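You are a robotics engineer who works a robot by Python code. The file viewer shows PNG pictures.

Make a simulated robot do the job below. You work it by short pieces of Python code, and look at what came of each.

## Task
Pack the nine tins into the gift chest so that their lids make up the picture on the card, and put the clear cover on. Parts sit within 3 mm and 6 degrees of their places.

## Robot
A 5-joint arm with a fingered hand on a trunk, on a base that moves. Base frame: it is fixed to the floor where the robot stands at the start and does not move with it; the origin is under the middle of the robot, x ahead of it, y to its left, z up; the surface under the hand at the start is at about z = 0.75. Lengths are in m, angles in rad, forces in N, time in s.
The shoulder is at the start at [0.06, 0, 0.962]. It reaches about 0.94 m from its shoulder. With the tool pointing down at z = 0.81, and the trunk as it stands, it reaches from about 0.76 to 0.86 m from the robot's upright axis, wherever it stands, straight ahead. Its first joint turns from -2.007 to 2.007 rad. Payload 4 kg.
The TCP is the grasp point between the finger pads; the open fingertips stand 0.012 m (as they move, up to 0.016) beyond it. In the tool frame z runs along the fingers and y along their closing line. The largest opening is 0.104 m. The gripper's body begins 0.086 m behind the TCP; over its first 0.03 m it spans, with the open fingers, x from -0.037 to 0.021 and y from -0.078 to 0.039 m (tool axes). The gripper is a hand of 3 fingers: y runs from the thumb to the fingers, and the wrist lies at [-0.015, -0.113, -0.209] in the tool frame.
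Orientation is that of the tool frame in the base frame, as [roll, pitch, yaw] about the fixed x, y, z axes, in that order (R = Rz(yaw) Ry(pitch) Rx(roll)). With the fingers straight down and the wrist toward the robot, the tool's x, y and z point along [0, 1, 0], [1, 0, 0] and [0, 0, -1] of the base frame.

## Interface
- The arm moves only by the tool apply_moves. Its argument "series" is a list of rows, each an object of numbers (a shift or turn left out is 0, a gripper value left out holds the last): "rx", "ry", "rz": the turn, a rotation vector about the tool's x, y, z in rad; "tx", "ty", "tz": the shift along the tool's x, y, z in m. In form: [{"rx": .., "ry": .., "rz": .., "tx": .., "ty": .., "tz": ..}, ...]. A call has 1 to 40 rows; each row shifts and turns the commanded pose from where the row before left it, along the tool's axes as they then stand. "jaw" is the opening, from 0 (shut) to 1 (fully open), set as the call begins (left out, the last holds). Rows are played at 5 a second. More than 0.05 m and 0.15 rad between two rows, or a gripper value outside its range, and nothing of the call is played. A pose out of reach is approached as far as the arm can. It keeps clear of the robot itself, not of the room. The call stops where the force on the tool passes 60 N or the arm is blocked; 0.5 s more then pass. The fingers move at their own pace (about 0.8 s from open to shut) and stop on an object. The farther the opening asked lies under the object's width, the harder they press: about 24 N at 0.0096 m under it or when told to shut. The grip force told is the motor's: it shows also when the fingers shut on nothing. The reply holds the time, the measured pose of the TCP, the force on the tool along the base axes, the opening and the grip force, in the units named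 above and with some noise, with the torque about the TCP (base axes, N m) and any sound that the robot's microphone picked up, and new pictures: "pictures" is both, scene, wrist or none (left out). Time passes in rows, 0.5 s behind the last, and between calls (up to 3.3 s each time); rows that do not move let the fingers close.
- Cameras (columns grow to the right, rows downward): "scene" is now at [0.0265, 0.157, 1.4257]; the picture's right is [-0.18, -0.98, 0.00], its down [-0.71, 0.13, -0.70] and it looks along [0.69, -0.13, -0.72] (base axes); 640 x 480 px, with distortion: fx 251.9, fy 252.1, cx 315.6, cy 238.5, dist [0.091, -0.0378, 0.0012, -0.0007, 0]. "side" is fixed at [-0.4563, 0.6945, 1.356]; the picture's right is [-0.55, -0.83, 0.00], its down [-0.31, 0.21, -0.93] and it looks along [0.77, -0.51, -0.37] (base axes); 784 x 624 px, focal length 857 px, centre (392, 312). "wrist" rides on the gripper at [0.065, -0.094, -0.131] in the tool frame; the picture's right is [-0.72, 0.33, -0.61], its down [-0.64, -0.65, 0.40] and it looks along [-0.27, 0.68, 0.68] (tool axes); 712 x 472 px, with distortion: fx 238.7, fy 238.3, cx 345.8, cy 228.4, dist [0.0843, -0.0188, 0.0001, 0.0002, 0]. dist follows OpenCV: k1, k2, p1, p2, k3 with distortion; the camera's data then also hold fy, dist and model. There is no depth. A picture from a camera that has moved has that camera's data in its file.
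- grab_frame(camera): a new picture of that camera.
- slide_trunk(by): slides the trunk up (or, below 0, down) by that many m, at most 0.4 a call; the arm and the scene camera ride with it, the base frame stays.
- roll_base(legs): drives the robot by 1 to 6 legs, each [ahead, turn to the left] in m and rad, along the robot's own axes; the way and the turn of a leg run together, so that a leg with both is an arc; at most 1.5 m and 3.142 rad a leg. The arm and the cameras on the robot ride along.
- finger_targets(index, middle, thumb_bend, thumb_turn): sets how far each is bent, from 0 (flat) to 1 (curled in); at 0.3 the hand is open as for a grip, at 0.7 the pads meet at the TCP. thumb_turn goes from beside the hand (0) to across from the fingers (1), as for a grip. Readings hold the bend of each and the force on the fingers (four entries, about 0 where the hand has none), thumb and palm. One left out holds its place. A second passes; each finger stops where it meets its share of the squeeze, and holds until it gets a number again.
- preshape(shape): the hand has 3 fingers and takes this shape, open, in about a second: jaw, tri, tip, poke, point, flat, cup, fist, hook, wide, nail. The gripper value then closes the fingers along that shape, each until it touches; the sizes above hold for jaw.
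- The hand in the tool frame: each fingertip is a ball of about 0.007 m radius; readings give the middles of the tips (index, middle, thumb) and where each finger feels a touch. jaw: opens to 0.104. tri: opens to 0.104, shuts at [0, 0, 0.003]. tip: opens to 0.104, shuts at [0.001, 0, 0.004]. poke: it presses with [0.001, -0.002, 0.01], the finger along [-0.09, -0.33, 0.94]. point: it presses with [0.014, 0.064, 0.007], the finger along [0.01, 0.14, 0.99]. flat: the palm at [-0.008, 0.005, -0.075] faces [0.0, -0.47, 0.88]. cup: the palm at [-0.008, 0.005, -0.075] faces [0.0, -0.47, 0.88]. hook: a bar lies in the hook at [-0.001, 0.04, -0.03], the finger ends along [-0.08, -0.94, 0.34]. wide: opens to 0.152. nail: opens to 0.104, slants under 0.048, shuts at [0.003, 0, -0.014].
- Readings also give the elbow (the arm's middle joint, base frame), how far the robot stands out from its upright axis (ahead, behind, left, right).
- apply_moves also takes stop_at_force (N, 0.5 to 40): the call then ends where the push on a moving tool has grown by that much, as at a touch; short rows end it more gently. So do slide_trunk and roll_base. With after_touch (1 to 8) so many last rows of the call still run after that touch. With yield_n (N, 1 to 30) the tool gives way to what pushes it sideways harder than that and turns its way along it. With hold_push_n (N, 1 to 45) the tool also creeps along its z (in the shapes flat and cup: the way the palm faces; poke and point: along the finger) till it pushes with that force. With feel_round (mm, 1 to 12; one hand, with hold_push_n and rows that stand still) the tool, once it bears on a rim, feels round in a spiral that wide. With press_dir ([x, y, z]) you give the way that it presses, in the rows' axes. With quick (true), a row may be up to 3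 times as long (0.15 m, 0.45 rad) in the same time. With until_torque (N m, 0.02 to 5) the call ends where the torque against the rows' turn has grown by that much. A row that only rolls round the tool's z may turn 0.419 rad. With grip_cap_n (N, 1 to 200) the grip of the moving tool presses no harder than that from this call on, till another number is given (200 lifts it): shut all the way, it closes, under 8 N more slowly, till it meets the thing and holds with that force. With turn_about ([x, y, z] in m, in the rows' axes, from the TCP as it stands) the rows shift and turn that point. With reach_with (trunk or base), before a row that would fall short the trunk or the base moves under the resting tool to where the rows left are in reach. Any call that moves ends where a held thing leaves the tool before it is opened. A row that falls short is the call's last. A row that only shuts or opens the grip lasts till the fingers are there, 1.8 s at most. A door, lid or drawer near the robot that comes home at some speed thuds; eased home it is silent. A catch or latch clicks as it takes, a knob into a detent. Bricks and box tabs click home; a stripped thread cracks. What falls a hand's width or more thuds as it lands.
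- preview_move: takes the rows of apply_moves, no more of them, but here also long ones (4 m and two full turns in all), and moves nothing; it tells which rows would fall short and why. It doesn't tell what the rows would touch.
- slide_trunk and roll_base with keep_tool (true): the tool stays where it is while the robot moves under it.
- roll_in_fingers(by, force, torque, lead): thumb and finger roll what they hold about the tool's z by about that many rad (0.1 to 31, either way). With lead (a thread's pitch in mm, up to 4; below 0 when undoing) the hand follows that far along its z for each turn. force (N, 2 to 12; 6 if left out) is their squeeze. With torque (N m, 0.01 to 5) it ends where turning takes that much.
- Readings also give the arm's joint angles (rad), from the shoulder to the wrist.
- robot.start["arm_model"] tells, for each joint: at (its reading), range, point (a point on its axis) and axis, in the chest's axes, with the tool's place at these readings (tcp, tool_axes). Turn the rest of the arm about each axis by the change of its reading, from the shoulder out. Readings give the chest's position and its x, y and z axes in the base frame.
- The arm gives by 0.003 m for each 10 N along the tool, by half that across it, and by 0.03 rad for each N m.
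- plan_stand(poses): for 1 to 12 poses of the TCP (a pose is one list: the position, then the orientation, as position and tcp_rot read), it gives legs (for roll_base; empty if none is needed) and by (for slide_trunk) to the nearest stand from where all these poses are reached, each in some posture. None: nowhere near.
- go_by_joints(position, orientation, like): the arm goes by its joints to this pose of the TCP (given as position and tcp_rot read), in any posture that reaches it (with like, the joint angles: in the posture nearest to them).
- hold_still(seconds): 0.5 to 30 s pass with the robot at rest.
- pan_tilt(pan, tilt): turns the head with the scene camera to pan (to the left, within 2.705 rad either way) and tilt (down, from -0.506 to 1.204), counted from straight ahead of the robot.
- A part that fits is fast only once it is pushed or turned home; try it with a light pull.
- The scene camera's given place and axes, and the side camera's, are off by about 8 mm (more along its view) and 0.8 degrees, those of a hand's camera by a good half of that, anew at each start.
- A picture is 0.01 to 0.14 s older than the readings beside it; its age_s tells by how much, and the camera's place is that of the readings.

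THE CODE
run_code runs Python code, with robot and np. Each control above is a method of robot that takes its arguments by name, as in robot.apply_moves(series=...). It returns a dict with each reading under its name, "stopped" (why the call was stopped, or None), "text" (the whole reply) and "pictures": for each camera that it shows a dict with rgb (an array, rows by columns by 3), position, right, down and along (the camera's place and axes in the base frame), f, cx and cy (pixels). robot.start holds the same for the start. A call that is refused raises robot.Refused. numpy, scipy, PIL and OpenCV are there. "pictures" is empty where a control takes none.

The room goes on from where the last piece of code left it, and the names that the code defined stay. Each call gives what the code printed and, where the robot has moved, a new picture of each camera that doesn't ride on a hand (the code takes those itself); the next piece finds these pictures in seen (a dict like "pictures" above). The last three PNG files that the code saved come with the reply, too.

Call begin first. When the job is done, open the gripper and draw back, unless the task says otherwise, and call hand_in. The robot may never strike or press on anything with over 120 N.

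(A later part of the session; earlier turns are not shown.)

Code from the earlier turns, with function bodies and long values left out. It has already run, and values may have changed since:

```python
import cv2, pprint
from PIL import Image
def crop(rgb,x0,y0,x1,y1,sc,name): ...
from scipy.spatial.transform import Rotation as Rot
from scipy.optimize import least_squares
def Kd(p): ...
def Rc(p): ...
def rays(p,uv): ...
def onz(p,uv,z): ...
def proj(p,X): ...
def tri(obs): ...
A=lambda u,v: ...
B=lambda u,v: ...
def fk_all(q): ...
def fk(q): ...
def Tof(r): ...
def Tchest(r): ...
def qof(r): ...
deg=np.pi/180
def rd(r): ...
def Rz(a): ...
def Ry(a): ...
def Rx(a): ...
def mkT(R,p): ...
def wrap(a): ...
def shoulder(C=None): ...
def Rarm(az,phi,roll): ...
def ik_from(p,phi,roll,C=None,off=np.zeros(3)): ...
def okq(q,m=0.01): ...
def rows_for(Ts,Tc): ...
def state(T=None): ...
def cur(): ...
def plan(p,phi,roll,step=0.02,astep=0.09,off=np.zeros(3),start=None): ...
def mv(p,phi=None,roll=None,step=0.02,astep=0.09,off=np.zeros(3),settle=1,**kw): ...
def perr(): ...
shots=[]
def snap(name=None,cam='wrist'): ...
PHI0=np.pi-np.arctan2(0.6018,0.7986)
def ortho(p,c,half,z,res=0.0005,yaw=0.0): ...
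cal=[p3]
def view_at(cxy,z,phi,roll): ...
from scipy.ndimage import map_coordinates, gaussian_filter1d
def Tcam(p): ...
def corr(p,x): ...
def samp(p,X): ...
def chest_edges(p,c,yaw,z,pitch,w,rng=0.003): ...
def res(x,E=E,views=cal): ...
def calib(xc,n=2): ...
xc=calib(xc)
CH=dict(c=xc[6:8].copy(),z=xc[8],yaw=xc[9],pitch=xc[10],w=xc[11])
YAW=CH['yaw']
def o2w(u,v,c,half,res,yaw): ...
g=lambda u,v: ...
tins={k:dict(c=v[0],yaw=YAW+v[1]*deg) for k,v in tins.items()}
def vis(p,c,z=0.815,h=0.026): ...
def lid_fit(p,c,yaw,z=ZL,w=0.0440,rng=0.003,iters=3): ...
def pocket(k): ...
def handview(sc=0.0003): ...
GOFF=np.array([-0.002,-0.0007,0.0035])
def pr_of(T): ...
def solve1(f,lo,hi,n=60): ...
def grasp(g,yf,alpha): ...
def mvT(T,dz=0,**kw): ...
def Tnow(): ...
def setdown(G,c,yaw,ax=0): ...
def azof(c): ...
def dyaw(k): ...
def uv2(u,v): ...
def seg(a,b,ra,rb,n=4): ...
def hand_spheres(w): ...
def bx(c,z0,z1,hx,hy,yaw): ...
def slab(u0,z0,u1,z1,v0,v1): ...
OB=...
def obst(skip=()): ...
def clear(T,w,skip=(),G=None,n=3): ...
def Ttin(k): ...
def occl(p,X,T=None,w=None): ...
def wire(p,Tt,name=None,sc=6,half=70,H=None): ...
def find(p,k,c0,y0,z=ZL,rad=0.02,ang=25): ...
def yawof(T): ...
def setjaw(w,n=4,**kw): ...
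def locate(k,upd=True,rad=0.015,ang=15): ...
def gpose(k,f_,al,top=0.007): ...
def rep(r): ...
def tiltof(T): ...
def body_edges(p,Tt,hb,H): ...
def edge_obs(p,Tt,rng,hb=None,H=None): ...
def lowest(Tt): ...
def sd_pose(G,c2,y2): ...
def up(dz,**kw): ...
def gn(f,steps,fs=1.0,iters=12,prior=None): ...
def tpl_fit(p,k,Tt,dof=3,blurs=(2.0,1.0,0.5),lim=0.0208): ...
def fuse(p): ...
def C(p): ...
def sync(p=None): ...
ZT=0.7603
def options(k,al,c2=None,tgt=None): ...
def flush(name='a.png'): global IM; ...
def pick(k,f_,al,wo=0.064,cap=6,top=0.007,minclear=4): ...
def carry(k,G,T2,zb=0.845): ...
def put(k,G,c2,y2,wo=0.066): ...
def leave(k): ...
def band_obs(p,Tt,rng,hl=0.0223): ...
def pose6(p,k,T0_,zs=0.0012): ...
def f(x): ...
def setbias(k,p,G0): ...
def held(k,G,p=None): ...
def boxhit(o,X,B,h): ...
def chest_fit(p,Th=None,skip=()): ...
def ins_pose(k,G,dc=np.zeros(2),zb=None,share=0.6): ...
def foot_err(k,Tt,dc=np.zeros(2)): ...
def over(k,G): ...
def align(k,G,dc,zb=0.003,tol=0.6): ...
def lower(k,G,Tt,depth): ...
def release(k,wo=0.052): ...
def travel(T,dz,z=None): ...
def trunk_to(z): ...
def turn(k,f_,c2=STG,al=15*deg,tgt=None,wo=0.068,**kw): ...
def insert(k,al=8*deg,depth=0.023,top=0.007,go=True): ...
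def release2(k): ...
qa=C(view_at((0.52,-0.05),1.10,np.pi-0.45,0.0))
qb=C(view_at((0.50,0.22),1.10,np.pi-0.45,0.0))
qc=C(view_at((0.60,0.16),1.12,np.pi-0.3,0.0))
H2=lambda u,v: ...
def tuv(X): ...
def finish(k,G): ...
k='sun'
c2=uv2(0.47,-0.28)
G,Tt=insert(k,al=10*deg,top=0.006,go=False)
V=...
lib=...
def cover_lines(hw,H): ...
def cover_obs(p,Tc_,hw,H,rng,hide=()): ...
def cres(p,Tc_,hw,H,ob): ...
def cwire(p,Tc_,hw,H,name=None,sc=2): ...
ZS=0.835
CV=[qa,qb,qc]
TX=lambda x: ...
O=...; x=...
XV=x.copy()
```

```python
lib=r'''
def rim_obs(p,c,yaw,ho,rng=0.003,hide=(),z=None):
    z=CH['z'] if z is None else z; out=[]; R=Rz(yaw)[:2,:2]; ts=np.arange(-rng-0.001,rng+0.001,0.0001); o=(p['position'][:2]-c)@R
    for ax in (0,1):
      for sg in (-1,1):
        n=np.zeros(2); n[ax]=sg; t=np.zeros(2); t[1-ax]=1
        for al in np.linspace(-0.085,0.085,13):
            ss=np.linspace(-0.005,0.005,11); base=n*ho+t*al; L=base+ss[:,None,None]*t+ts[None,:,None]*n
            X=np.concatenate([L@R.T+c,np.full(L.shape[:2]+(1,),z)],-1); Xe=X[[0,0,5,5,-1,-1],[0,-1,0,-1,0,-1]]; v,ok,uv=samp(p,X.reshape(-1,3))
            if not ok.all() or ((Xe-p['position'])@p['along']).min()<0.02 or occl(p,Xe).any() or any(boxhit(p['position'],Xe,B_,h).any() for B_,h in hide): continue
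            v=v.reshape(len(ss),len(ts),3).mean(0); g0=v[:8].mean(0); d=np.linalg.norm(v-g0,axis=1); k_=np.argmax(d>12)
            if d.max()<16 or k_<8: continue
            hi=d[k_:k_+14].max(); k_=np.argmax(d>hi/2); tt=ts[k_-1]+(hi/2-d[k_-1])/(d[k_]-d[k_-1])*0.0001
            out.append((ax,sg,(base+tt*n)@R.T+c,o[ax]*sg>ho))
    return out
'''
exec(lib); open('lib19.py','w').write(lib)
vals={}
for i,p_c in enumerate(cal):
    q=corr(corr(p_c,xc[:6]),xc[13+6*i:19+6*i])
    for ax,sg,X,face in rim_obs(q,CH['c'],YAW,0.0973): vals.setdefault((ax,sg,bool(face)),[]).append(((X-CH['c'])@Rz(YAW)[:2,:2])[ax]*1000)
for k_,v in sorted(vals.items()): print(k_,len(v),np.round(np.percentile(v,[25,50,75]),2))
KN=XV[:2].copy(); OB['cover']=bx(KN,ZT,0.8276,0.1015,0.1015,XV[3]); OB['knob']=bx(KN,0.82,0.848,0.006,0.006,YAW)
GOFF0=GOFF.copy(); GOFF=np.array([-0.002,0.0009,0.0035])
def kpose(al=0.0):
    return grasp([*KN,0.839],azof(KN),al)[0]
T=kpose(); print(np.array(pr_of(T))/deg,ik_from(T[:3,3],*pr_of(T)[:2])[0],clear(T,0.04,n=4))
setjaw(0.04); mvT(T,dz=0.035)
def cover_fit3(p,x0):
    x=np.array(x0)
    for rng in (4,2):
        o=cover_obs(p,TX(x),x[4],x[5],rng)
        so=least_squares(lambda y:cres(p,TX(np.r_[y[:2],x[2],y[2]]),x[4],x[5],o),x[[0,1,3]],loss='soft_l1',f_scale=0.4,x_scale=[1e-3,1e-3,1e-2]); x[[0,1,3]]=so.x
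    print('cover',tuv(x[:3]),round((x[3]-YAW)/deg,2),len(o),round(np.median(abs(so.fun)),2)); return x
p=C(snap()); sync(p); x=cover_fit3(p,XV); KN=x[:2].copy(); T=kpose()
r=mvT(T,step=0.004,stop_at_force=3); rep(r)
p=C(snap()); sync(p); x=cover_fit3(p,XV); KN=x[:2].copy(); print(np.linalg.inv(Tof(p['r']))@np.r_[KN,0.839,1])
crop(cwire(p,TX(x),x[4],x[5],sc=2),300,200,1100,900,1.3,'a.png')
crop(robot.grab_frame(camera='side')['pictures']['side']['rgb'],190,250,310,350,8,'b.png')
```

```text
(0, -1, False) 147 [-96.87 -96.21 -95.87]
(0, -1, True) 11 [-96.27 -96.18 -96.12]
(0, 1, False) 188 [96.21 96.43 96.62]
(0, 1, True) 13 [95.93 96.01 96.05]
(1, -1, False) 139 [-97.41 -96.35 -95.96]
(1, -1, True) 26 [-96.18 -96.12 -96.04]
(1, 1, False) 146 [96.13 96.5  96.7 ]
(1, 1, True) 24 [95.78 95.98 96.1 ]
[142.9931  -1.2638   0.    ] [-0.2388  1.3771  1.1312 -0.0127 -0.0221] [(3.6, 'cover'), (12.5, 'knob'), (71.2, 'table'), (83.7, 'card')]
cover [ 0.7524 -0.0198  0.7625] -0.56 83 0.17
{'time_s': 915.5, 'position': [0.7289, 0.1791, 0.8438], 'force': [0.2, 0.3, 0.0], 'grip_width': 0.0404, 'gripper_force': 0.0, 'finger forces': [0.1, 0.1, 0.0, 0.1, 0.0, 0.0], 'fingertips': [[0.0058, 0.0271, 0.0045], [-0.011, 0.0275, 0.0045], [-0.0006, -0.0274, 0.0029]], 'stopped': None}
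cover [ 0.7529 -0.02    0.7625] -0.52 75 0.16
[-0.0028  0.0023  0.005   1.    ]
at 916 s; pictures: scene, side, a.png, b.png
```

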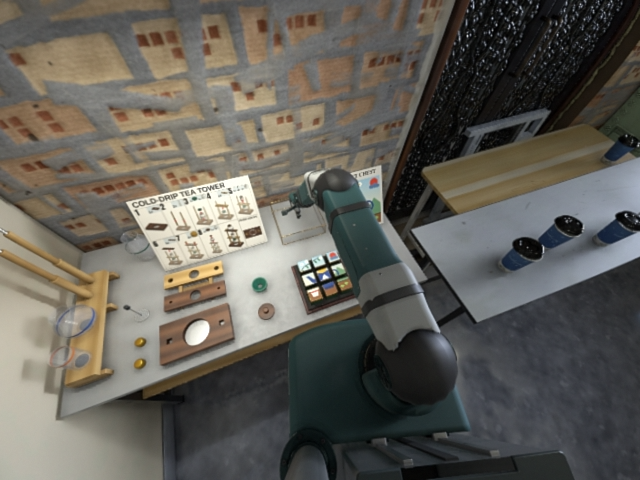

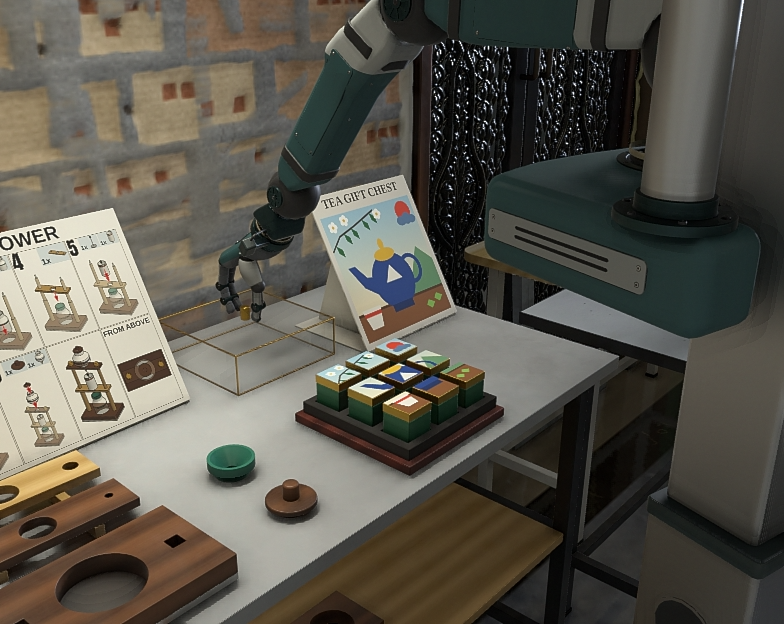

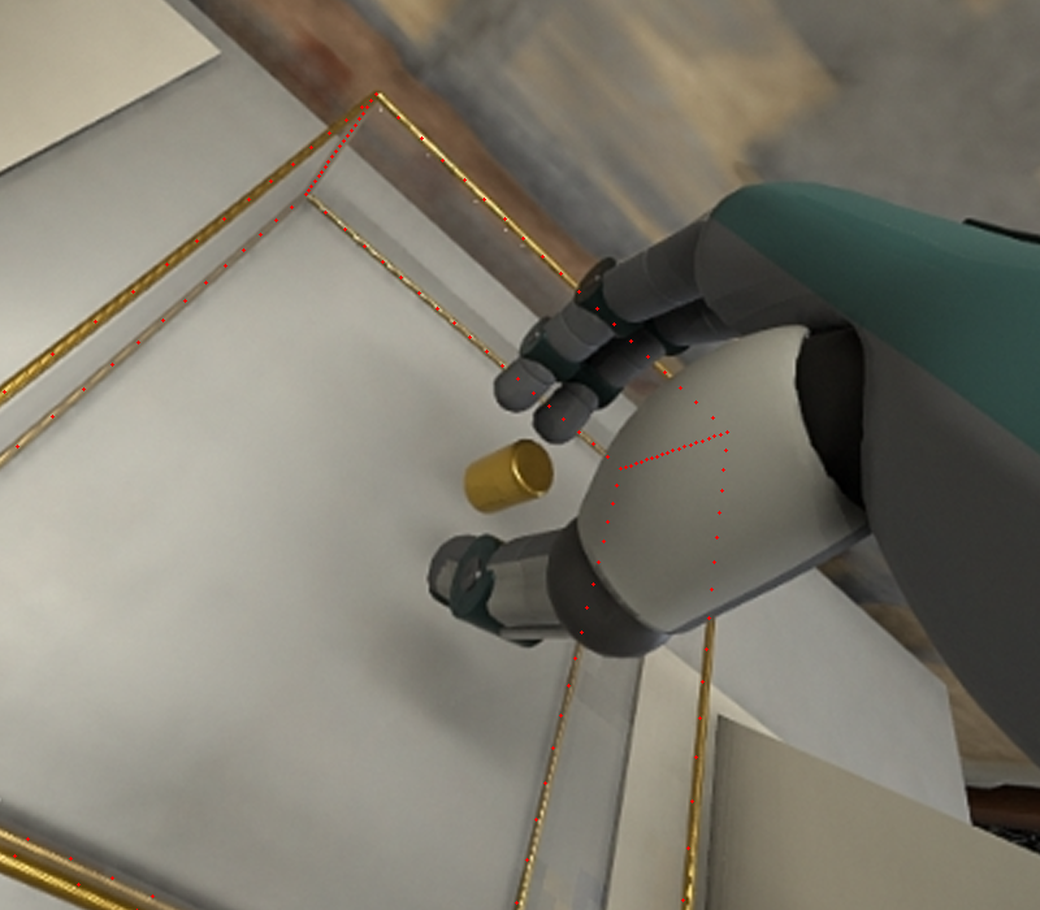

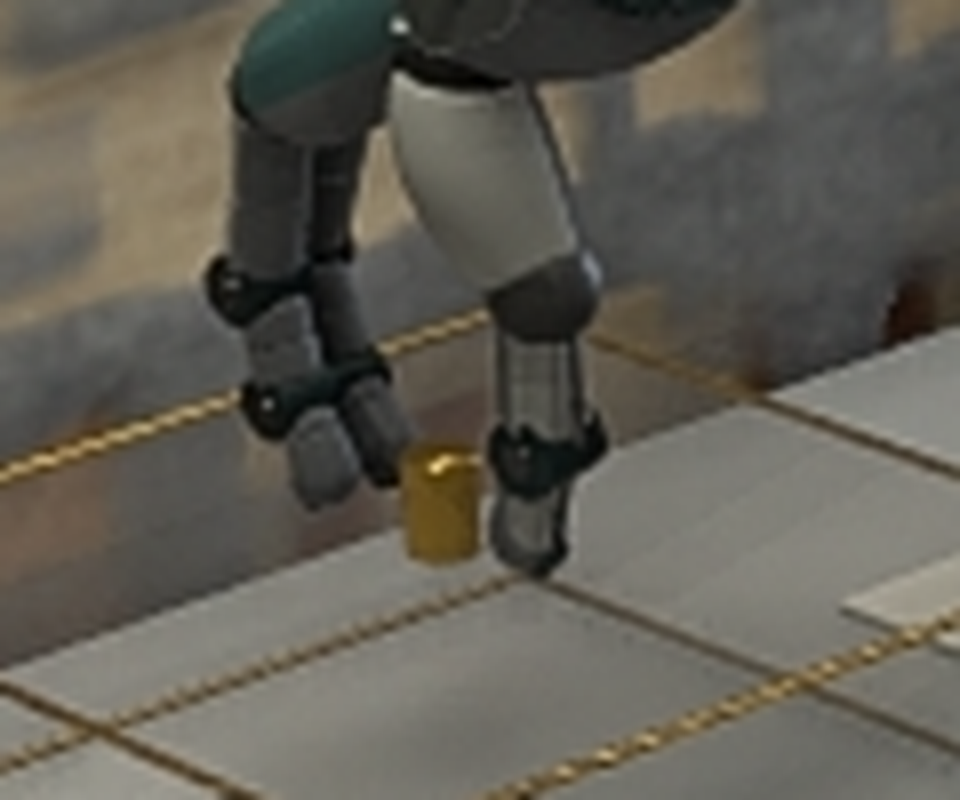

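```python
HW,HH=XV[4],XV[5]
def cover6(p,T0_,rngs=(6,3,2),hide=()):
    Tc_=T0_; D=lambda y: mkT(Rot.from_rotvec(y[3:]).as_matrix(),y[:3])
    for rng in rngs:
        o=cover_obs(p,Tc_,HW,HH,rng,hide=hide)
        so=least_squares(lambda y:cres(p,Tc_@D(y),HW,HH,o),np.zeros(6),loss='soft_l1',f_scale=0.4,x_scale=[1e-3]*3+[1e-2]*3); Tc_=Tc_@D(so.x)
    n=Rz(-YAW)@Tc_[:3,2]
    print('cover rim centre',tuv(Tc_[:3,3]),'yaw',round(wrap(yawof(Tc_)-YAW)/deg,2),'lean u,v',np.round(n[:2]/deg,2),'pts',len(o),'res',round(np.median(abs(so.fun)),2))
    return Tc_
r=mvT(mkT(np.eye(3),[0,0,-0.001])@kpose()); p=C(snap()); sync(p); Tc0=cover6(p,TX(x)); print(np.linalg.inv(Tof(p['r']))@Tc0@[0,0,0.0765,1])
setjaw(0.02,n=3); r=setjaw(0.0,n=6,grip_cap_n=6); rep(r); r=setjaw(0.0,n=4,grip_cap_n=13); rep(r)
p=C(snap()); Tc1=cover6(p,Tc0); GC=np.linalg.inv(Tof(p['r']))@Tc1
r=up(0.007,step=0.002); r=rd(robot.hold_still(seconds=1)); print(r['text'])
p=C(snap()); sync(p); Tc2=cover6(p,Tof(p['r'])@GC); GC=np.linalg.inv(Tof(p['r']))@Tc2
cwire(p,Tc2,HW,HH,'a.png')
crop(robot.grab_frame(camera='side')['pictures']['side']['rgb'],150,240,350,410,5,'b.png')
```

```text
cover rim centre [ 0.751  -0.0198  0.7632] yaw -0.62 lean u,v [ 0.64 -0.32] pts 81 res 0.32
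[-0.0029  0.0008  0.0008  1.    ]
{'time_s': 920.6, 'position': [0.7298, 0.1789, 0.8397], 'force': [-1.2, 0.9, 0.8], 'grip_width': 0.0089, 'gripper_force': 4.1, 'finger forces': [2.4, 1.0, 0.0, 0.1, 3.7, 0.1], 'fingertips': [[0.0054, 0.0085, 0.004], [-0.011, 0.0111, 0.0036], [0.0001, -0.0137, 0.003]], 'stopped': None}
{'time_s': 921.5, 'position': [0.7299, 0.1786, 0.8394], 'force': [-1.0, -0.4, 0.5], 'grip_width': 0.0091, 'gripper_force': 9.3, 'finger forces': [3.9, 3.0, 0.0, 0.0, 7.7, 0.1], 'fingertips': [[0.0054, 0.0085, 0.004], [-0.0112, 0.0112, 0.0028], [-0.0008, -0.0126, 0.0025]], 'stopped': None}
cover rim centre [ 0.7508 -0.0205  0.7632] yaw -0.64 lean u,v [ 0.59 -0.29] pts 82 res 0.32
time_s: 924.4
position: [0.7297, 0.1777, 0.8467]
tcp_rot: [3.14, 0.013, 1.826]
force: [-0.3, 0.1, -2.8]
mean force: [0.24, -0.08, -3.65]
torque: [0.02, -0.01, -0.01]
grip_width: 0.0085
gripper_force: 13.1
shape: jaw
bend: [0.7, 0.67, 0.66, 1.0]
finger forces: [5.9, 5.7, 0.0, 0.0, 9.8, 0.0]
fingertips: [[0.0063, 0.008, 0.0039], [-0.0107, 0.0115, 0.0037], [-0.0001, -0.0117, 0.0024]]
touch: [[0.0021, 0.0056, 0.0039], [-0.0087, 0.0082, 0.0029], [-0.0018, -0.0053, 0.0023]]
joint angles: [-0.239, 1.365, 0.0, 1.145, 0.0, -0.016, -0.023]
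elbow: [0.389, 0.0793, 1.3195]
trunk travel left (down, up): [-0.8, 0.19]
robot x, y, heading: [0.0026, -0.0038, -0.0]
stands out: [0.786, 0.286, 0.326, 0.326]
chest position: [0.0006, -0.0, 1.2869]
chest axes: [[1.0, 0.0, -0.0004], [0.0, 1.0, -0.0002], [0.0004, 0.0002, 1.0]]
head pan, tilt: [-0.098, 1.0]
cover rim centre [ 0.7496 -0.0209  0.7702] yaw -1.03 lean u,v [ 1.81 -1.43] pts 83 res 0.44
at 925 s; pictures: scene, side, a.png, b.png
```

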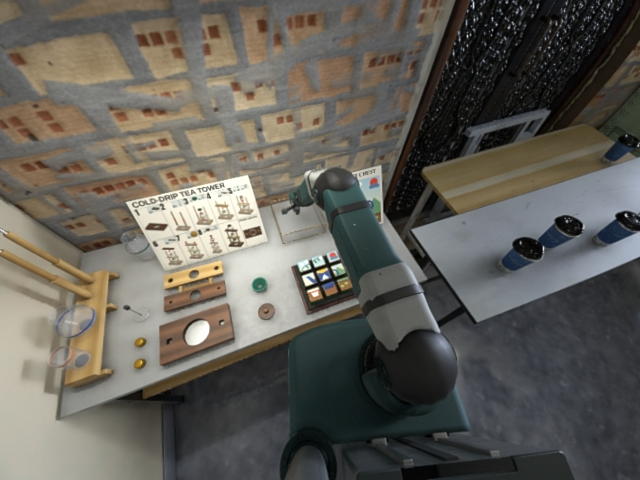

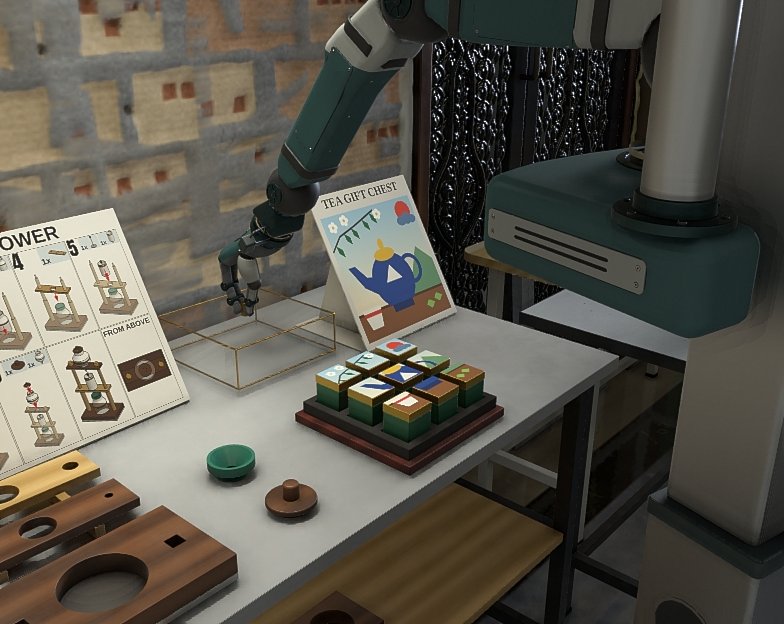

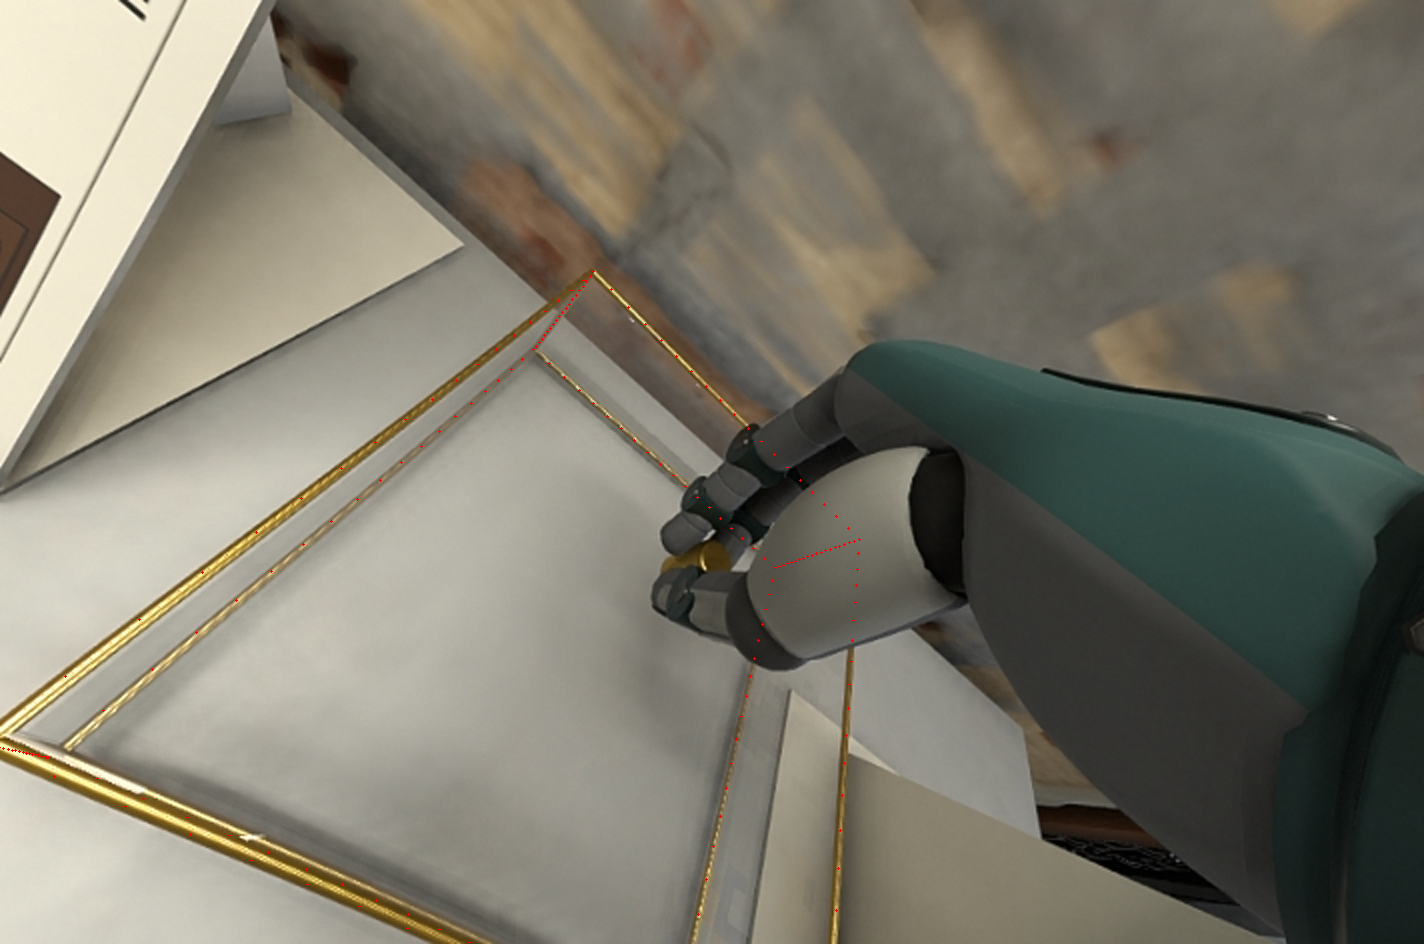

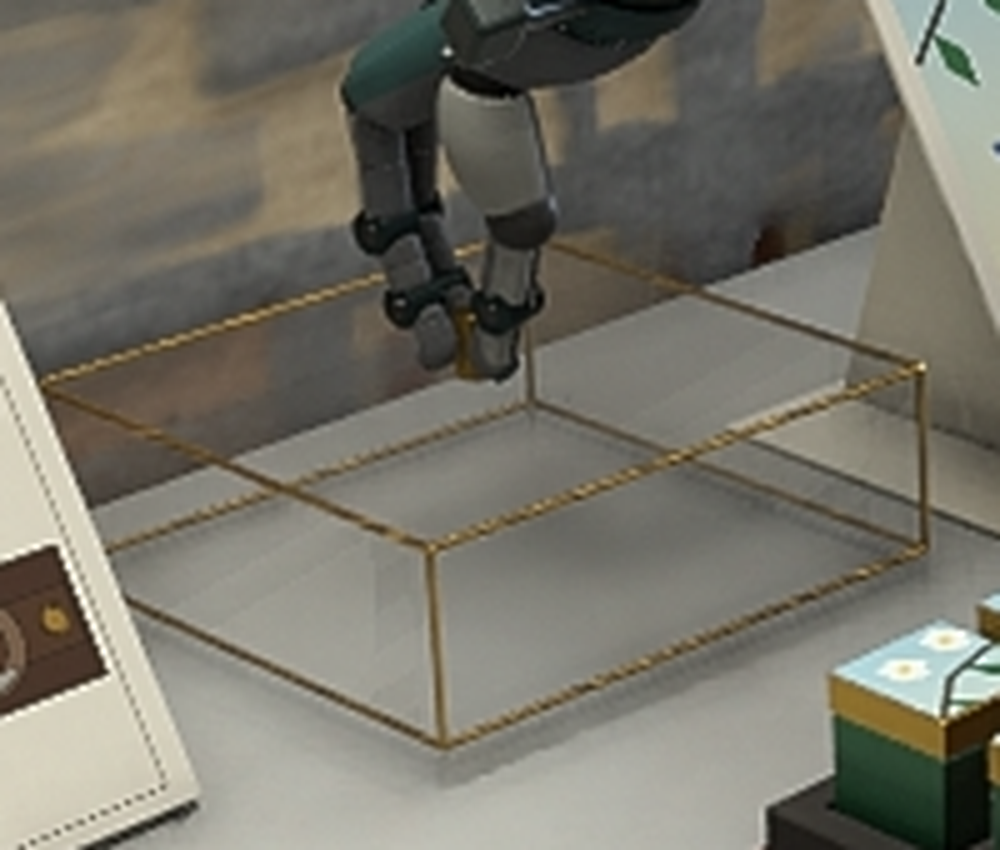

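```python
pre=C(shots[-3]); x=cover_fit3(pre,XV); x[3]=XV[3]; est=cover6(pre,TX(x),rngs=(3,2,2)); BC=np.linalg.inv(est)@TX(x); print(BC[:3,3]*1000,Rot.from_matrix(BC[:3,:3]).as_rotvec()/deg)
def hcover(GC,hide=(),rngs=(4,2,2)):
    p=C(snap()); sync(p); Tw=Tof(p['r']); Tc_=cover6(p,Tw@GC@np.linalg.inv(BC),rngs=rngs,hide=hide)@BC; Gn=np.linalg.inv(Tw)@Tc_; D=np.linalg.inv(GC)@Gn; n=Rz(-YAW)@Tc_[:3,2]
    print('  corrected',tuv(Tc_[:3,3]),'yaw',round(wrap(yawof(Tc_)-YAW)/deg,2),'lean',np.round(n[:2]/deg,2),'in grip',np.round(D[:3,3]*1000,1),np.round(Rot.from_matrix(D[:3,:3]).as_rotvec()/deg,2))
    return p,Gn
GC=GC@BC
p,GC=hcover(GC); robot.hold_still(seconds=4); p,GC=hcover(GC)
T2,e=setdown(GC,np.r_[CH['c'],CH['z']],YAW,ax=YAW); print('lean needed',e/deg,np.array(pr_of(T2))/deg,ik_from(T2[:3,3]+[0,0,0.06],*pr_of(T2)[:2])[0])
```

```text
cover [ 0.7517 -0.0198  0.7625] -0.64 75 0.19
cover rim centre [ 0.7515 -0.0198  0.7627] yaw -0.63 lean u,v [ 0.16 -0.  ] pts 74 res 0.13
[ 0.1279 -0.004  -0.1855] [ 0.0003 -0.1642  0.0125]
cover rim centre [ 0.7514 -0.0211  0.7691] yaw -0.87 lean u,v [ 1.53 -0.88] pts 68 res 0.1
  corrected [ 0.7515 -0.0211  0.769 ] yaw -0.86 lean [ 1.36 -0.88] in grip [ 1.8 -0.2 -1. ] [-0.55 -0.29  0.15]
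cover rim centre [ 0.7521 -0.0207  0.7686] yaw -4.93 lean u,v [ 1.03 -0.9 ] pts 69 res 0.09
  corrected [ 0.7523 -0.0207  0.7684] yaw -4.92 lean [ 0.87 -0.88] in grip [ 0.8  0.4 -0.5] [ 0.03 -0.5  -4.06]
lean needed -3.2853097596229324 [142.0155  -8.0949  -0.    ] [-0.2305  0.8018  2.4943 -0.8175 -0.1413]
at 930 s; pictures: scene, side
```

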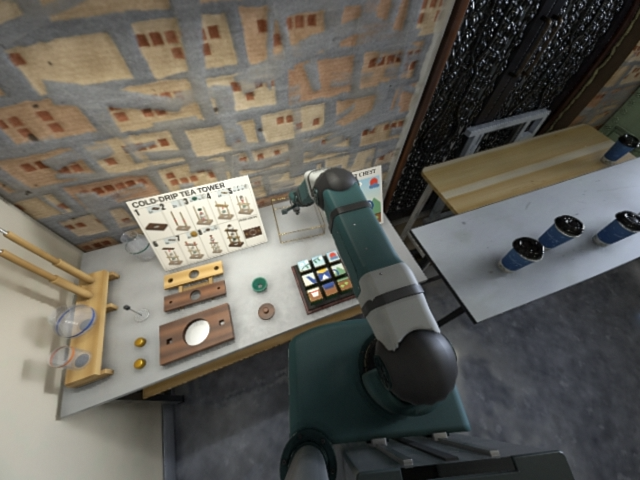

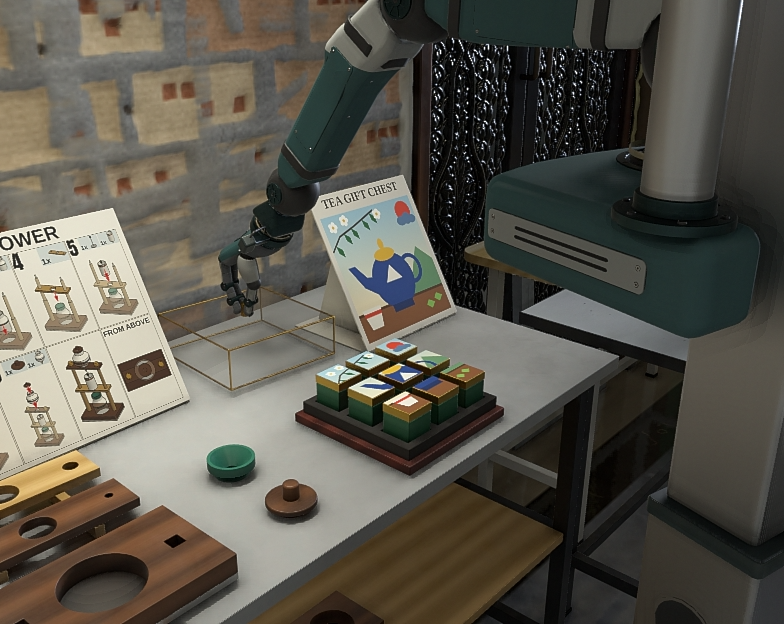

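```python
for i in range(4):
    p,GC=hcover(GC,rngs=(8,4,2)); r=p['r']; print(r['time_s'],r['fingertips'],r['bend'],r['finger forces'],r['gripper_force'],r['mean force'],r.get('touch')); robot.hold_still(seconds=1.5)
crop(np.hstack([shots[-7]['rgb'][220:340,300:420],shots[-1]['rgb'][220:340,300:420]]),0,0,240,120,6,'a.png')
```

```text
cover rim centre [ 0.7522 -0.0207  0.7687] yaw -4.93 lean u,v [ 1.05 -0.96] pts 69 res 0.1
  corrected [ 0.7523 -0.0207  0.7685] yaw -4.92 lean [ 0.88 -0.95] in grip [ 0.1 -0.   0.1] [0.06 0.02 0.01]
930.5 [[0.0063, 0.008, 0.0039], [-0.0104, 0.011, 0.0032], [0.0011, -0.0107, 0.0041]] [0.7, 0.67, 0.67, 1.0] [5.8, 7.3, 0.0, 0.1, 11.1, 0.1] 13.1 [0.1, -0.39, -3.52] [[0.0023, 0.0047, 0.0042], [-0.0088, 0.0075, 0.0046], [-0.0006, -0.0061, 0.0028]]
cover rim centre [ 0.7517 -0.0213  0.769 ] yaw -3.99 lean u,v [ 1.08 -0.44] pts 68 res 0.1
  corrected [ 0.7518 -0.0213  0.7688] yaw -3.98 lean [ 0.91 -0.43] in grip [-0.4 -0.6  0.3] [-0.53 -0.01  0.93]
932.5 [[0.0063, 0.008, 0.0039], [-0.01, 0.0104, 0.003], [0.0007, -0.0116, 0.0035]] [0.7, 0.67, 0.66, 1.0] [6.4, 8.5, 0.0, 0.1, 11.4, 0.0] 12.8 [-0.13, 0.03, -3.59] [[0.0031, 0.0049, 0.0031], [-0.0081, 0.0064, 0.003], [-0.0012, -0.0067, 0.0019]]
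cover rim centre [ 0.7517 -0.0213  0.7689] yaw -4.01 lean u,v [ 1.07 -0.35] pts 68 res 0.11
  corrected [ 0.7518 -0.0213  0.7687] yaw -4.0 lean [ 0.91 -0.34] in grip [-0.  -0.  -0.1] [-0.09 -0.01 -0.02]
934.5 [[0.0063, 0.008, 0.0039], [-0.01, 0.0104, 0.003], [0.0007, -0.0116, 0.0035]] [0.7, 0.67, 0.66, 1.0] [6.4, 8.6, 0.1, 0.0, 11.4, 0.0] 12.8 [-0.03, 0.2, -3.29] [[0.0024, 0.0052, 0.0039], [-0.0079, 0.0076, 0.0026], [-0.0009, -0.0068, 0.0032]]
cover rim centre [ 0.7517 -0.0213  0.7689] yaw -4.01 lean u,v [ 1.08 -0.36] pts 68 res 0.1
  corrected [ 0.7518 -0.0213  0.7687] yaw -4.0 lean [ 0.91 -0.35] in grip [ 0.  0. -0.] [ 0.01  0.   -0.  ]
936.5 [[0.0063, 0.008, 0.0039], [-0.01, 0.0104, 0.003], [0.0007, -0.0116, 0.0035]] [0.7, 0.67, 0.66, 1.0] [6.3, 8.7, 0.0, 0.1, 11.5, 0.0] 13.4 [-0.12, -0.06, -3.72] [[0.0033, 0.0049, 0.0041], [-0.0081, 0.0062, 0.0026], [-0.001, -0.0076, 0.0027]]
at 938 s; pictures: scene, side, a.png
```

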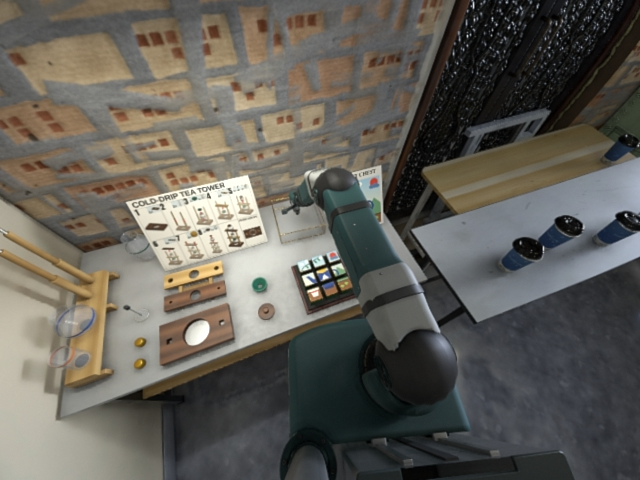

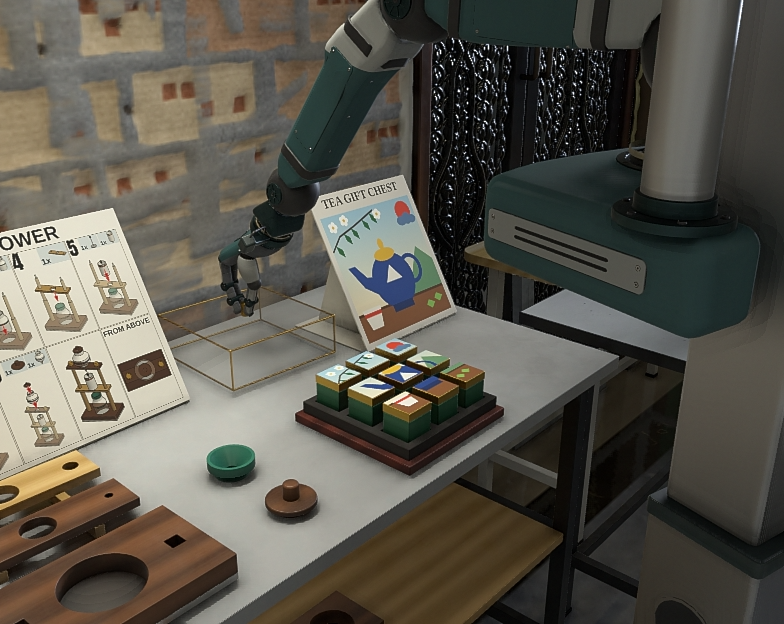

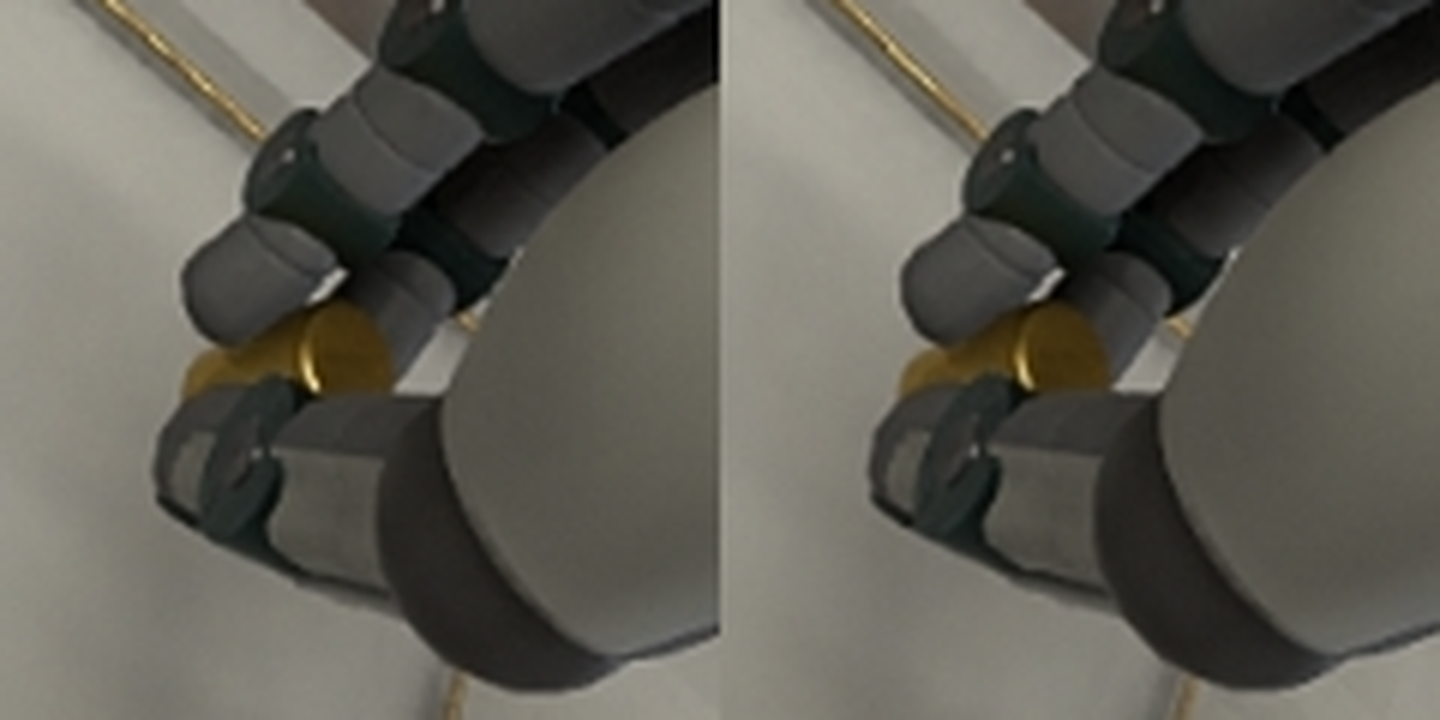

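```python
def relevel(GC,extra=0.0):
    Tc_=Tnow()@GC; c=Tc_[:2,3]; y2=azof(c)+wrap(YAW-azof(CH['c']))+extra
    T2,e=setdown(GC,np.r_[c,0.7625],y2,ax=y2); print('lean',e/deg)
    up(0.004,step=0.002)
    h=0.1*abs(np.sin(e))+0.004
    r=mvT(T2,dz=h,astep=0.012,off=np.zeros(3)); p,G_=hcover(GC,rngs=(8,4,2))
    r=up(-(h+0.003),step=0.001,stop_at_force=5); r=rd(robot.hold_still(seconds=1.5)); print(r['mean force'],r['position'][2]-T2[2,3])
    p,G_=hcover(np.linalg.inv(Tof(r))@mkT(Rz(y2),[*c,0.7625]),rngs=(8,4,2))
    r=up(0.008,step=0.002); robot.hold_still(seconds=1); p,G_=hcover(G_,rngs=(8,4,2)); robot.hold_still(seconds=3); p,G_=hcover(G_,rngs=(8,4,2)); print(p['r']['mean force'],p['r']['finger forces'],p['r']['fingertips'])
    T2,e=setdown(G_,np.r_[CH['c'],CH['z']],YAW,ax=YAW); print('lean needed at the chest',e/deg)
    return G_
GC=relevel(GC)
```

```text
lean -3.0629034708449745
cover rim centre [ 0.7526 -0.0193  0.7726] yaw -1.71 lean u,v [0.12 2.73] pts 66 res 0.1
  corrected [ 0.7527 -0.0193  0.7725] yaw -1.69 lean [-0.04  2.74] in grip [ 0.2 -0.1  0. ] [ 0.19 -0.06 -2.7 ]
STOPPED stopped in row 14: the force on the tool changed by as much as was asked; the commanded pose now lies on the row's line, as far along as the tool got
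[-0.33, -0.33, -1.44] -0.00042437587510213426
cover rim centre [ 0.7526 -0.0213  0.7591] yaw 0.17 lean u,v [ 0.17 -2.38] pts 46 res 0.11
  corrected [ 0.7527 -0.0213  0.7589] yaw 0.18 lean [ 0.   -2.38] in grip [ 0.8  0.3 -3.4] [ 2.37 -0.06 -0.84]
cover rim centre [ 0.7523 -0.0273  0.7659] yaw -2.32 lean u,v [ 0.12 -0.48] pts 39 res 0.11
  corrected [ 0.7524 -0.0273  0.7657] yaw -2.31 lean [-0.05 -0.48] in grip [-0.3 -5.9 -0.8] [-1.88 -0.07 -2.53]
cover rim centre [ 0.7513 -0.0272  0.7666] yaw -1.68 lean u,v [ 0.97 -0.7 ] pts 52 res 0.12
  corrected [ 0.7514 -0.0272  0.7664] yaw -1.67 lean [ 0.81 -0.69] in grip [-1.   0.1  0.7] [0.19 0.86 0.63]
[-0.04, -0.28, -3.49] [5.5, 8.5, 0.0, 0.0, 11.1, 0.1] [[0.0066, 0.0084, 0.0047], [-0.0112, 0.0099, 0.0027], [0.0006, -0.0115, 0.0024]]
lean needed at the chest -0.5055581438205127
at 954 s; pictures: scene, side
```

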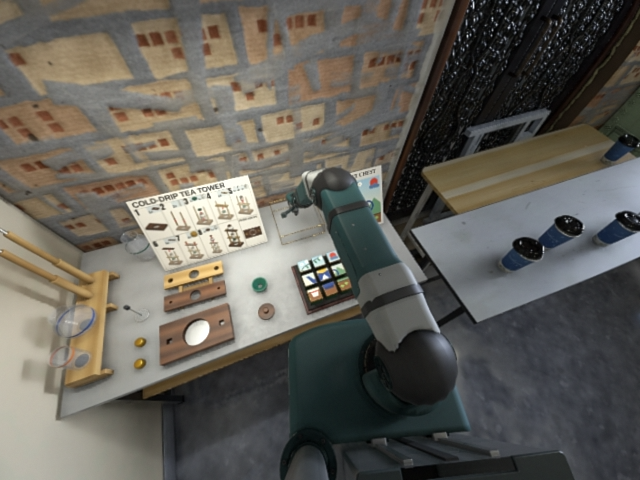

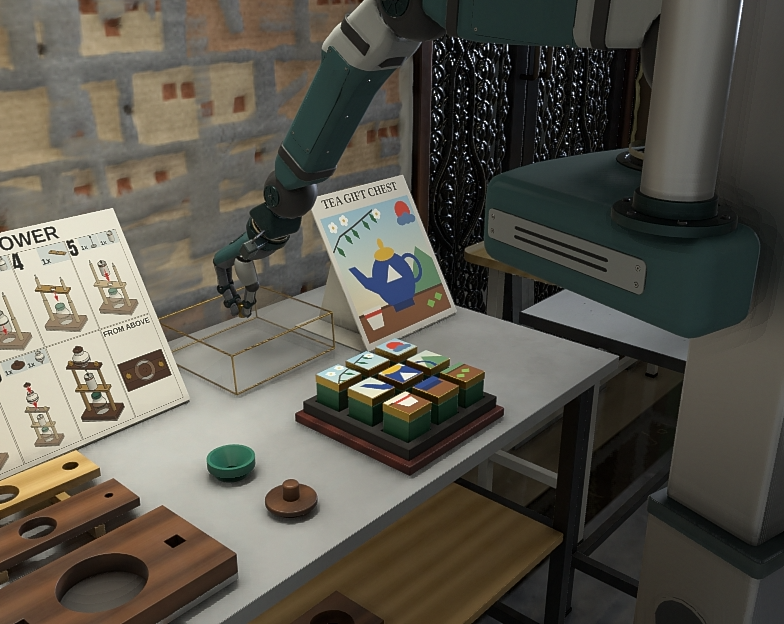

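```python
def cover_multi(p,Tw,hide=(),yaws=(-6,-3,0,3),leans=(0,),verbose=True):
    "start from the knob in the grip, level cover"
    best=None; kn=(Tw@np.r_[-0.0028,0.0008,0.001,1])[:3]; D=lambda y: mkT(Rot.from_rotvec(y[3:]).as_matrix(),y[:3])
    for y_ in yaws:
      for l_ in leans:
        Tc_=mkT(Rz(YAW)@Rx(l_*deg)@Rz(y_*deg),kn)@mkT(np.eye(3),[0,0,-0.0765])
        for rng in (9,5,3,2):
            o=cover_obs(p,Tc_,HW,HH,rng,hide=hide)
            if len(o)<10: break
            f=lambda y:np.r_[cres(p,Tc_@D(y),HW,HH,o),((Tc_@D(y)@[0,0,0.0765,1])[:3]-kn)/0.0015]
            so=least_squares(f,np.zeros(6),loss='cauchy',f_scale=0.5 if rng<4 else 1.5,x_scale=[1e-3]*3+[1e-2]*3); Tc_=Tc_@D(so.x)
        else:
            n=int((abs(so.fun[:-3])<0.5).sum())
            if best is None or n>best[0]: best=(n,Tc_)
    n,Tc_=best; Tc_=Tc_@BC; nn=Rz(-YAW)@Tc_[:3,2]
    if verbose: print('cover',tuv(Tc_[:3,3]),'yaw',round(wrap(yawof(Tc_)-YAW)/deg,2),'lean',np.round(nn[:2]/deg,2),'inliers',n,'knob in tool',np.round((np.linalg.inv(Tw)@Tc_@[0,0,0.0765,1])[:3]*1000,1))
    return Tc_
for q in shots[-5:]:
    q=C(q); Tc_=cover_multi(q,Tof(q['r']),leans=(-2,0,2)); print(q['r']['time_s'],q['r']['fingertips'],q['r']['finger forces'])
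cwire(q,Tc_,HW,HH,'a.png')
```

```text
cover [ 0.7516 -0.0213  0.7688] yaw -3.97 lean [ 0.86 -0.37] inliers 62 knob in tool [-3.2  0.6  1.7]
936.5 [[0.0063, 0.008, 0.0039], [-0.01, 0.0104, 0.003], [0.0007, -0.0116, 0.0035]] [6.3, 8.7, 0.0, 0.1, 11.5, 0.0]
cover [ 0.7524 -0.0194  0.7725] yaw -1.67 lean [-0.14  2.68] inliers 57 knob in tool [-3.6  0.5  1.6]
941.9 [[0.0066, 0.0084, 0.0047], [-0.01, 0.0104, 0.003], [0.0007, -0.0116, 0.0035]] [9.7, 10.3, 0.0, 0.1, 11.7, 0.0]
cover [ 0.751  -0.0152  0.7618] yaw 0.08 lean [ 0.02 -0.04] inliers 61 knob in tool [-3.7  0.6  1.7]
947.3 [[0.0066, 0.0084, 0.0047], [-0.01, 0.0104, 0.003], [0.0001, -0.0117, 0.0016]] [6.6, 9.5, 0.0, 0.0, 12.0, 0.0]
cover [ 0.7506 -0.0189  0.7696] yaw -2.58 lean [0.28 2.82] inliers 58 knob in tool [-3.6  0.6  1.8]
950.0 [[0.0066, 0.0084, 0.0047], [-0.0112, 0.0099, 0.0027], [0.0013, -0.0113, 0.0032]] [5.8, 7.8, 0.0, 0.0, 10.4, 0.0]
cover [ 0.7499 -0.019   0.7698] yaw -1.58 lean [0.85 2.7 ] inliers 59 knob in tool [-3.8  0.6  1.6]
953.5 [[0.0066, 0.0084, 0.0047], [-0.0112, 0.0099, 0.0027], [0.0006, -0.0115, 0.0024]] [5.5, 8.5, 0.0, 0.0, 11.1, 0.1]
at 954 s; pictures: a.png
```

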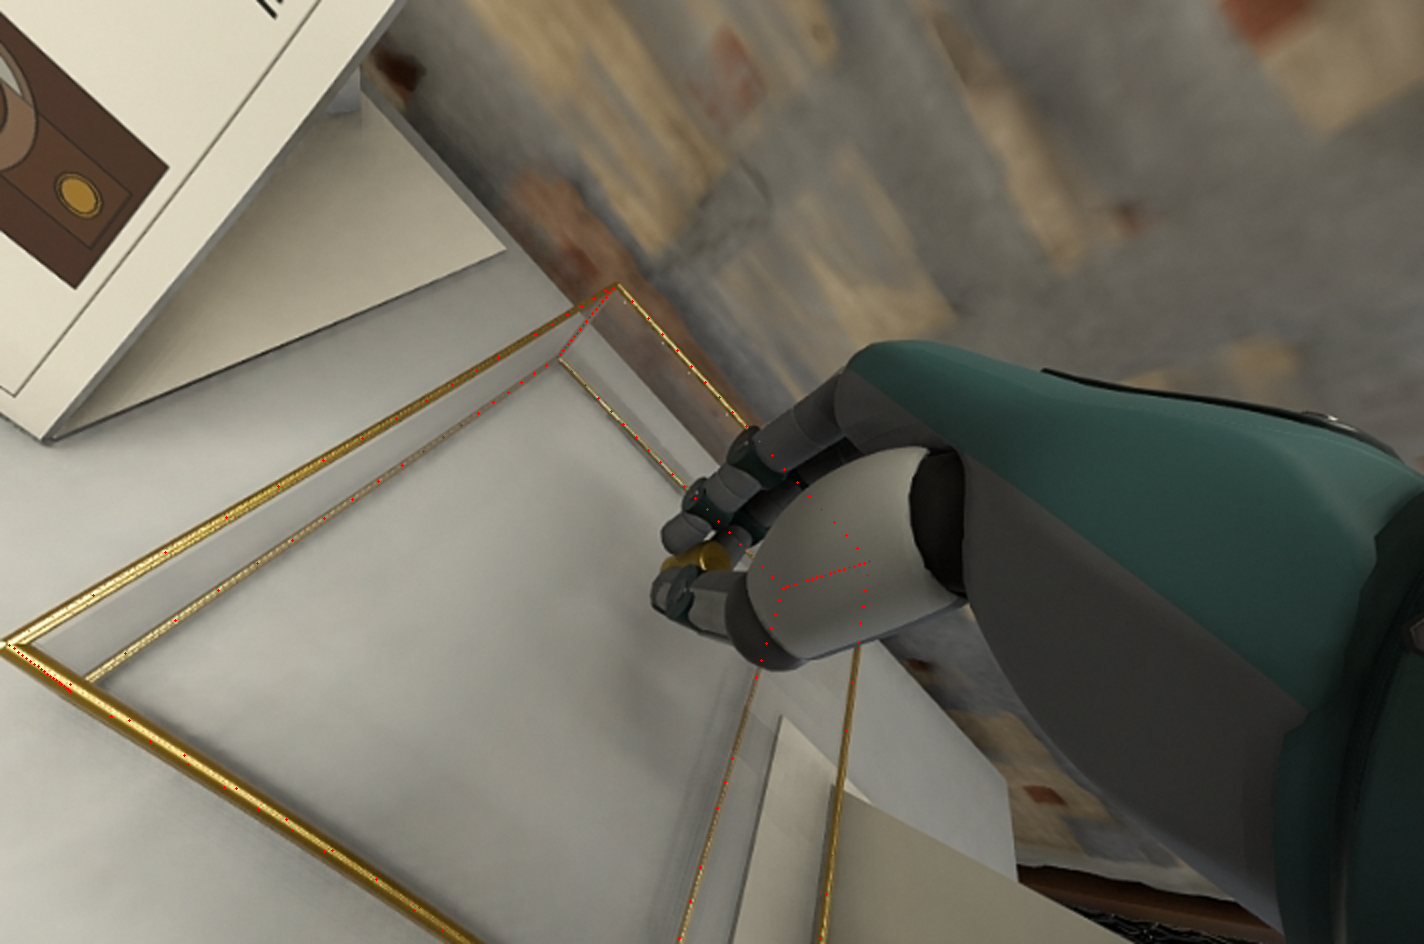

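```python
def look(leans=(0,),yaws=(-6,-3,0,3,6),hide=()):
    p=C(snap()); sync(p); Tw=Tof(p['r']); Tc_=cover_multi(p,Tw,leans=leans,yaws=yaws,hide=hide); print('    yaw-az',round(wrap(yawof(Tc_)-azof(Tc_[:2,3]))/deg,2),p['r']['time_s'],p['r']['mean force'],p['r']['finger forces'][:5],p['r']['fingertips'][2])
    return p,Tc_,np.linalg.inv(Tw)@Tc_
def cover_down(Tc_):
    global KN
    h=Tc_[2,3]-0.7625
    r=up(-(h+0.002),step=0.001,stop_at_force=5); robot.hold_still(seconds=1); p,Tc_,G_=look(leans=(-2,0,2))
    setjaw(0.016,n=4); setjaw(0.034,n=3); p,Tc_,G_=look(); KN=Tc_[:2,3].copy(); return Tc_
def cover_grip(cap,gx=-0.003):
    global GOFF,KN
    GOFF=np.array([gx,0.0006,0.0025])
    for i in range(2):
        r=mvT(kpose(),step=0.003,astep=0.03); p,Tc_,G_=look(); KN=Tc_[:2,3].copy()
    setjaw(0.02,n=3); setjaw(0.0,n=8,grip_cap_n=cap); robot.hold_still(seconds=5); look()
    up(0.006,step=0.002)
    for i in range(3): robot.hold_still(seconds=2); p,Tc_,G_=look()
    return Tc_,G_
sync(q); Tc_=cover_down(Tc_)
Tc_,GC=cover_grip(9)
```

```text
cover [ 0.7501 -0.0152  0.7631] yaw 1.63 lean [-0.08 -0.3 ] inliers 70 knob in tool [-4.6 -0.4  1.1]
    yaw-az 1.59 957.4 [0.07, 0.95, 0.15] [6.9, 9.9, 0.0, 0.1, 12.0] [-0.0013, -0.0117, 0.0032]
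cover [ 0.7505 -0.0151  0.7624] yaw 1.67 lean [-0.14 -0.2 ] inliers 67 knob in tool [-4.  -0.2 -0.1]
    yaw-az 1.62 960.6 [0.21, -0.19, 0.55] [0.4, 0.1, 0.0, 0.0, 0.1] [-0.0006, -0.0253, 0.0019]
cover [ 0.7512 -0.0155  0.7623] yaw 1.76 lean [-0.5  -0.03] inliers 69 knob in tool [-2.9  0.1  2.9]
    yaw-az 1.74 962.4 [0.35, -0.02, -0.11] [0.0, 0.1, 0.1, 0.0, 0.0] [-0.0006, -0.0253, 0.0019]
cover [ 0.7513 -0.0154  0.7626] yaw 1.76 lean [-0.16 -0.09] inliers 67 knob in tool [-3.1  1.   2.7]
    yaw-az 1.73 963.4 [-0.02, -0.2, 0.03] [0.0, 0.1, 0.0, 0.0, 0.0] [-0.0006, -0.0253, 0.0019]
cover [ 0.7517 -0.0154  0.7625] yaw 1.71 lean [ 0.25 -0.17] inliers 64 knob in tool [-3.9  1.5  2.1]
    yaw-az 1.69 972.5 [-0.54, 0.65, 0.08] [4.4, 4.4, 0.0, 0.0, 7.9] [0.0003, -0.0108, 0.0032]
cover [ 0.7511 -0.012   0.7674] yaw 3.8 lean [ 0.5 -1.6] inliers 69 knob in tool [-4.   0.3  2.8]
    yaw-az 3.5 976.3 [0.5, -0.13, -3.58] [3.9, 5.0, 0.0, 0.0, 6.9] [0.0001, -0.0122, 0.0031]
cover [ 0.7505 -0.0132  0.7671] yaw 3.68 lean [ 0.73 -0.47] inliers 71 knob in tool [-3.7  0.   3. ]
    yaw-az 3.47 978.8 [-0.28, 0.11, -3.63] [3.1, 5.0, 0.0, 0.0, 6.7] [0.0001, -0.0122, 0.0031]
cover [ 0.7514 -0.0127  0.7672] yaw 3.27 lean [-0.11 -0.74] inliers 71 knob in tool [-3.5 -0.2  2.9]
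    yaw-az 3.01 981.3 [-0.46, -0.38, -2.93] [3.0, 4.0, 0.1, 0.0, 6.6] [0.0001, -0.0122, 0.0031]
at 981 s; pictures: scene, side
```

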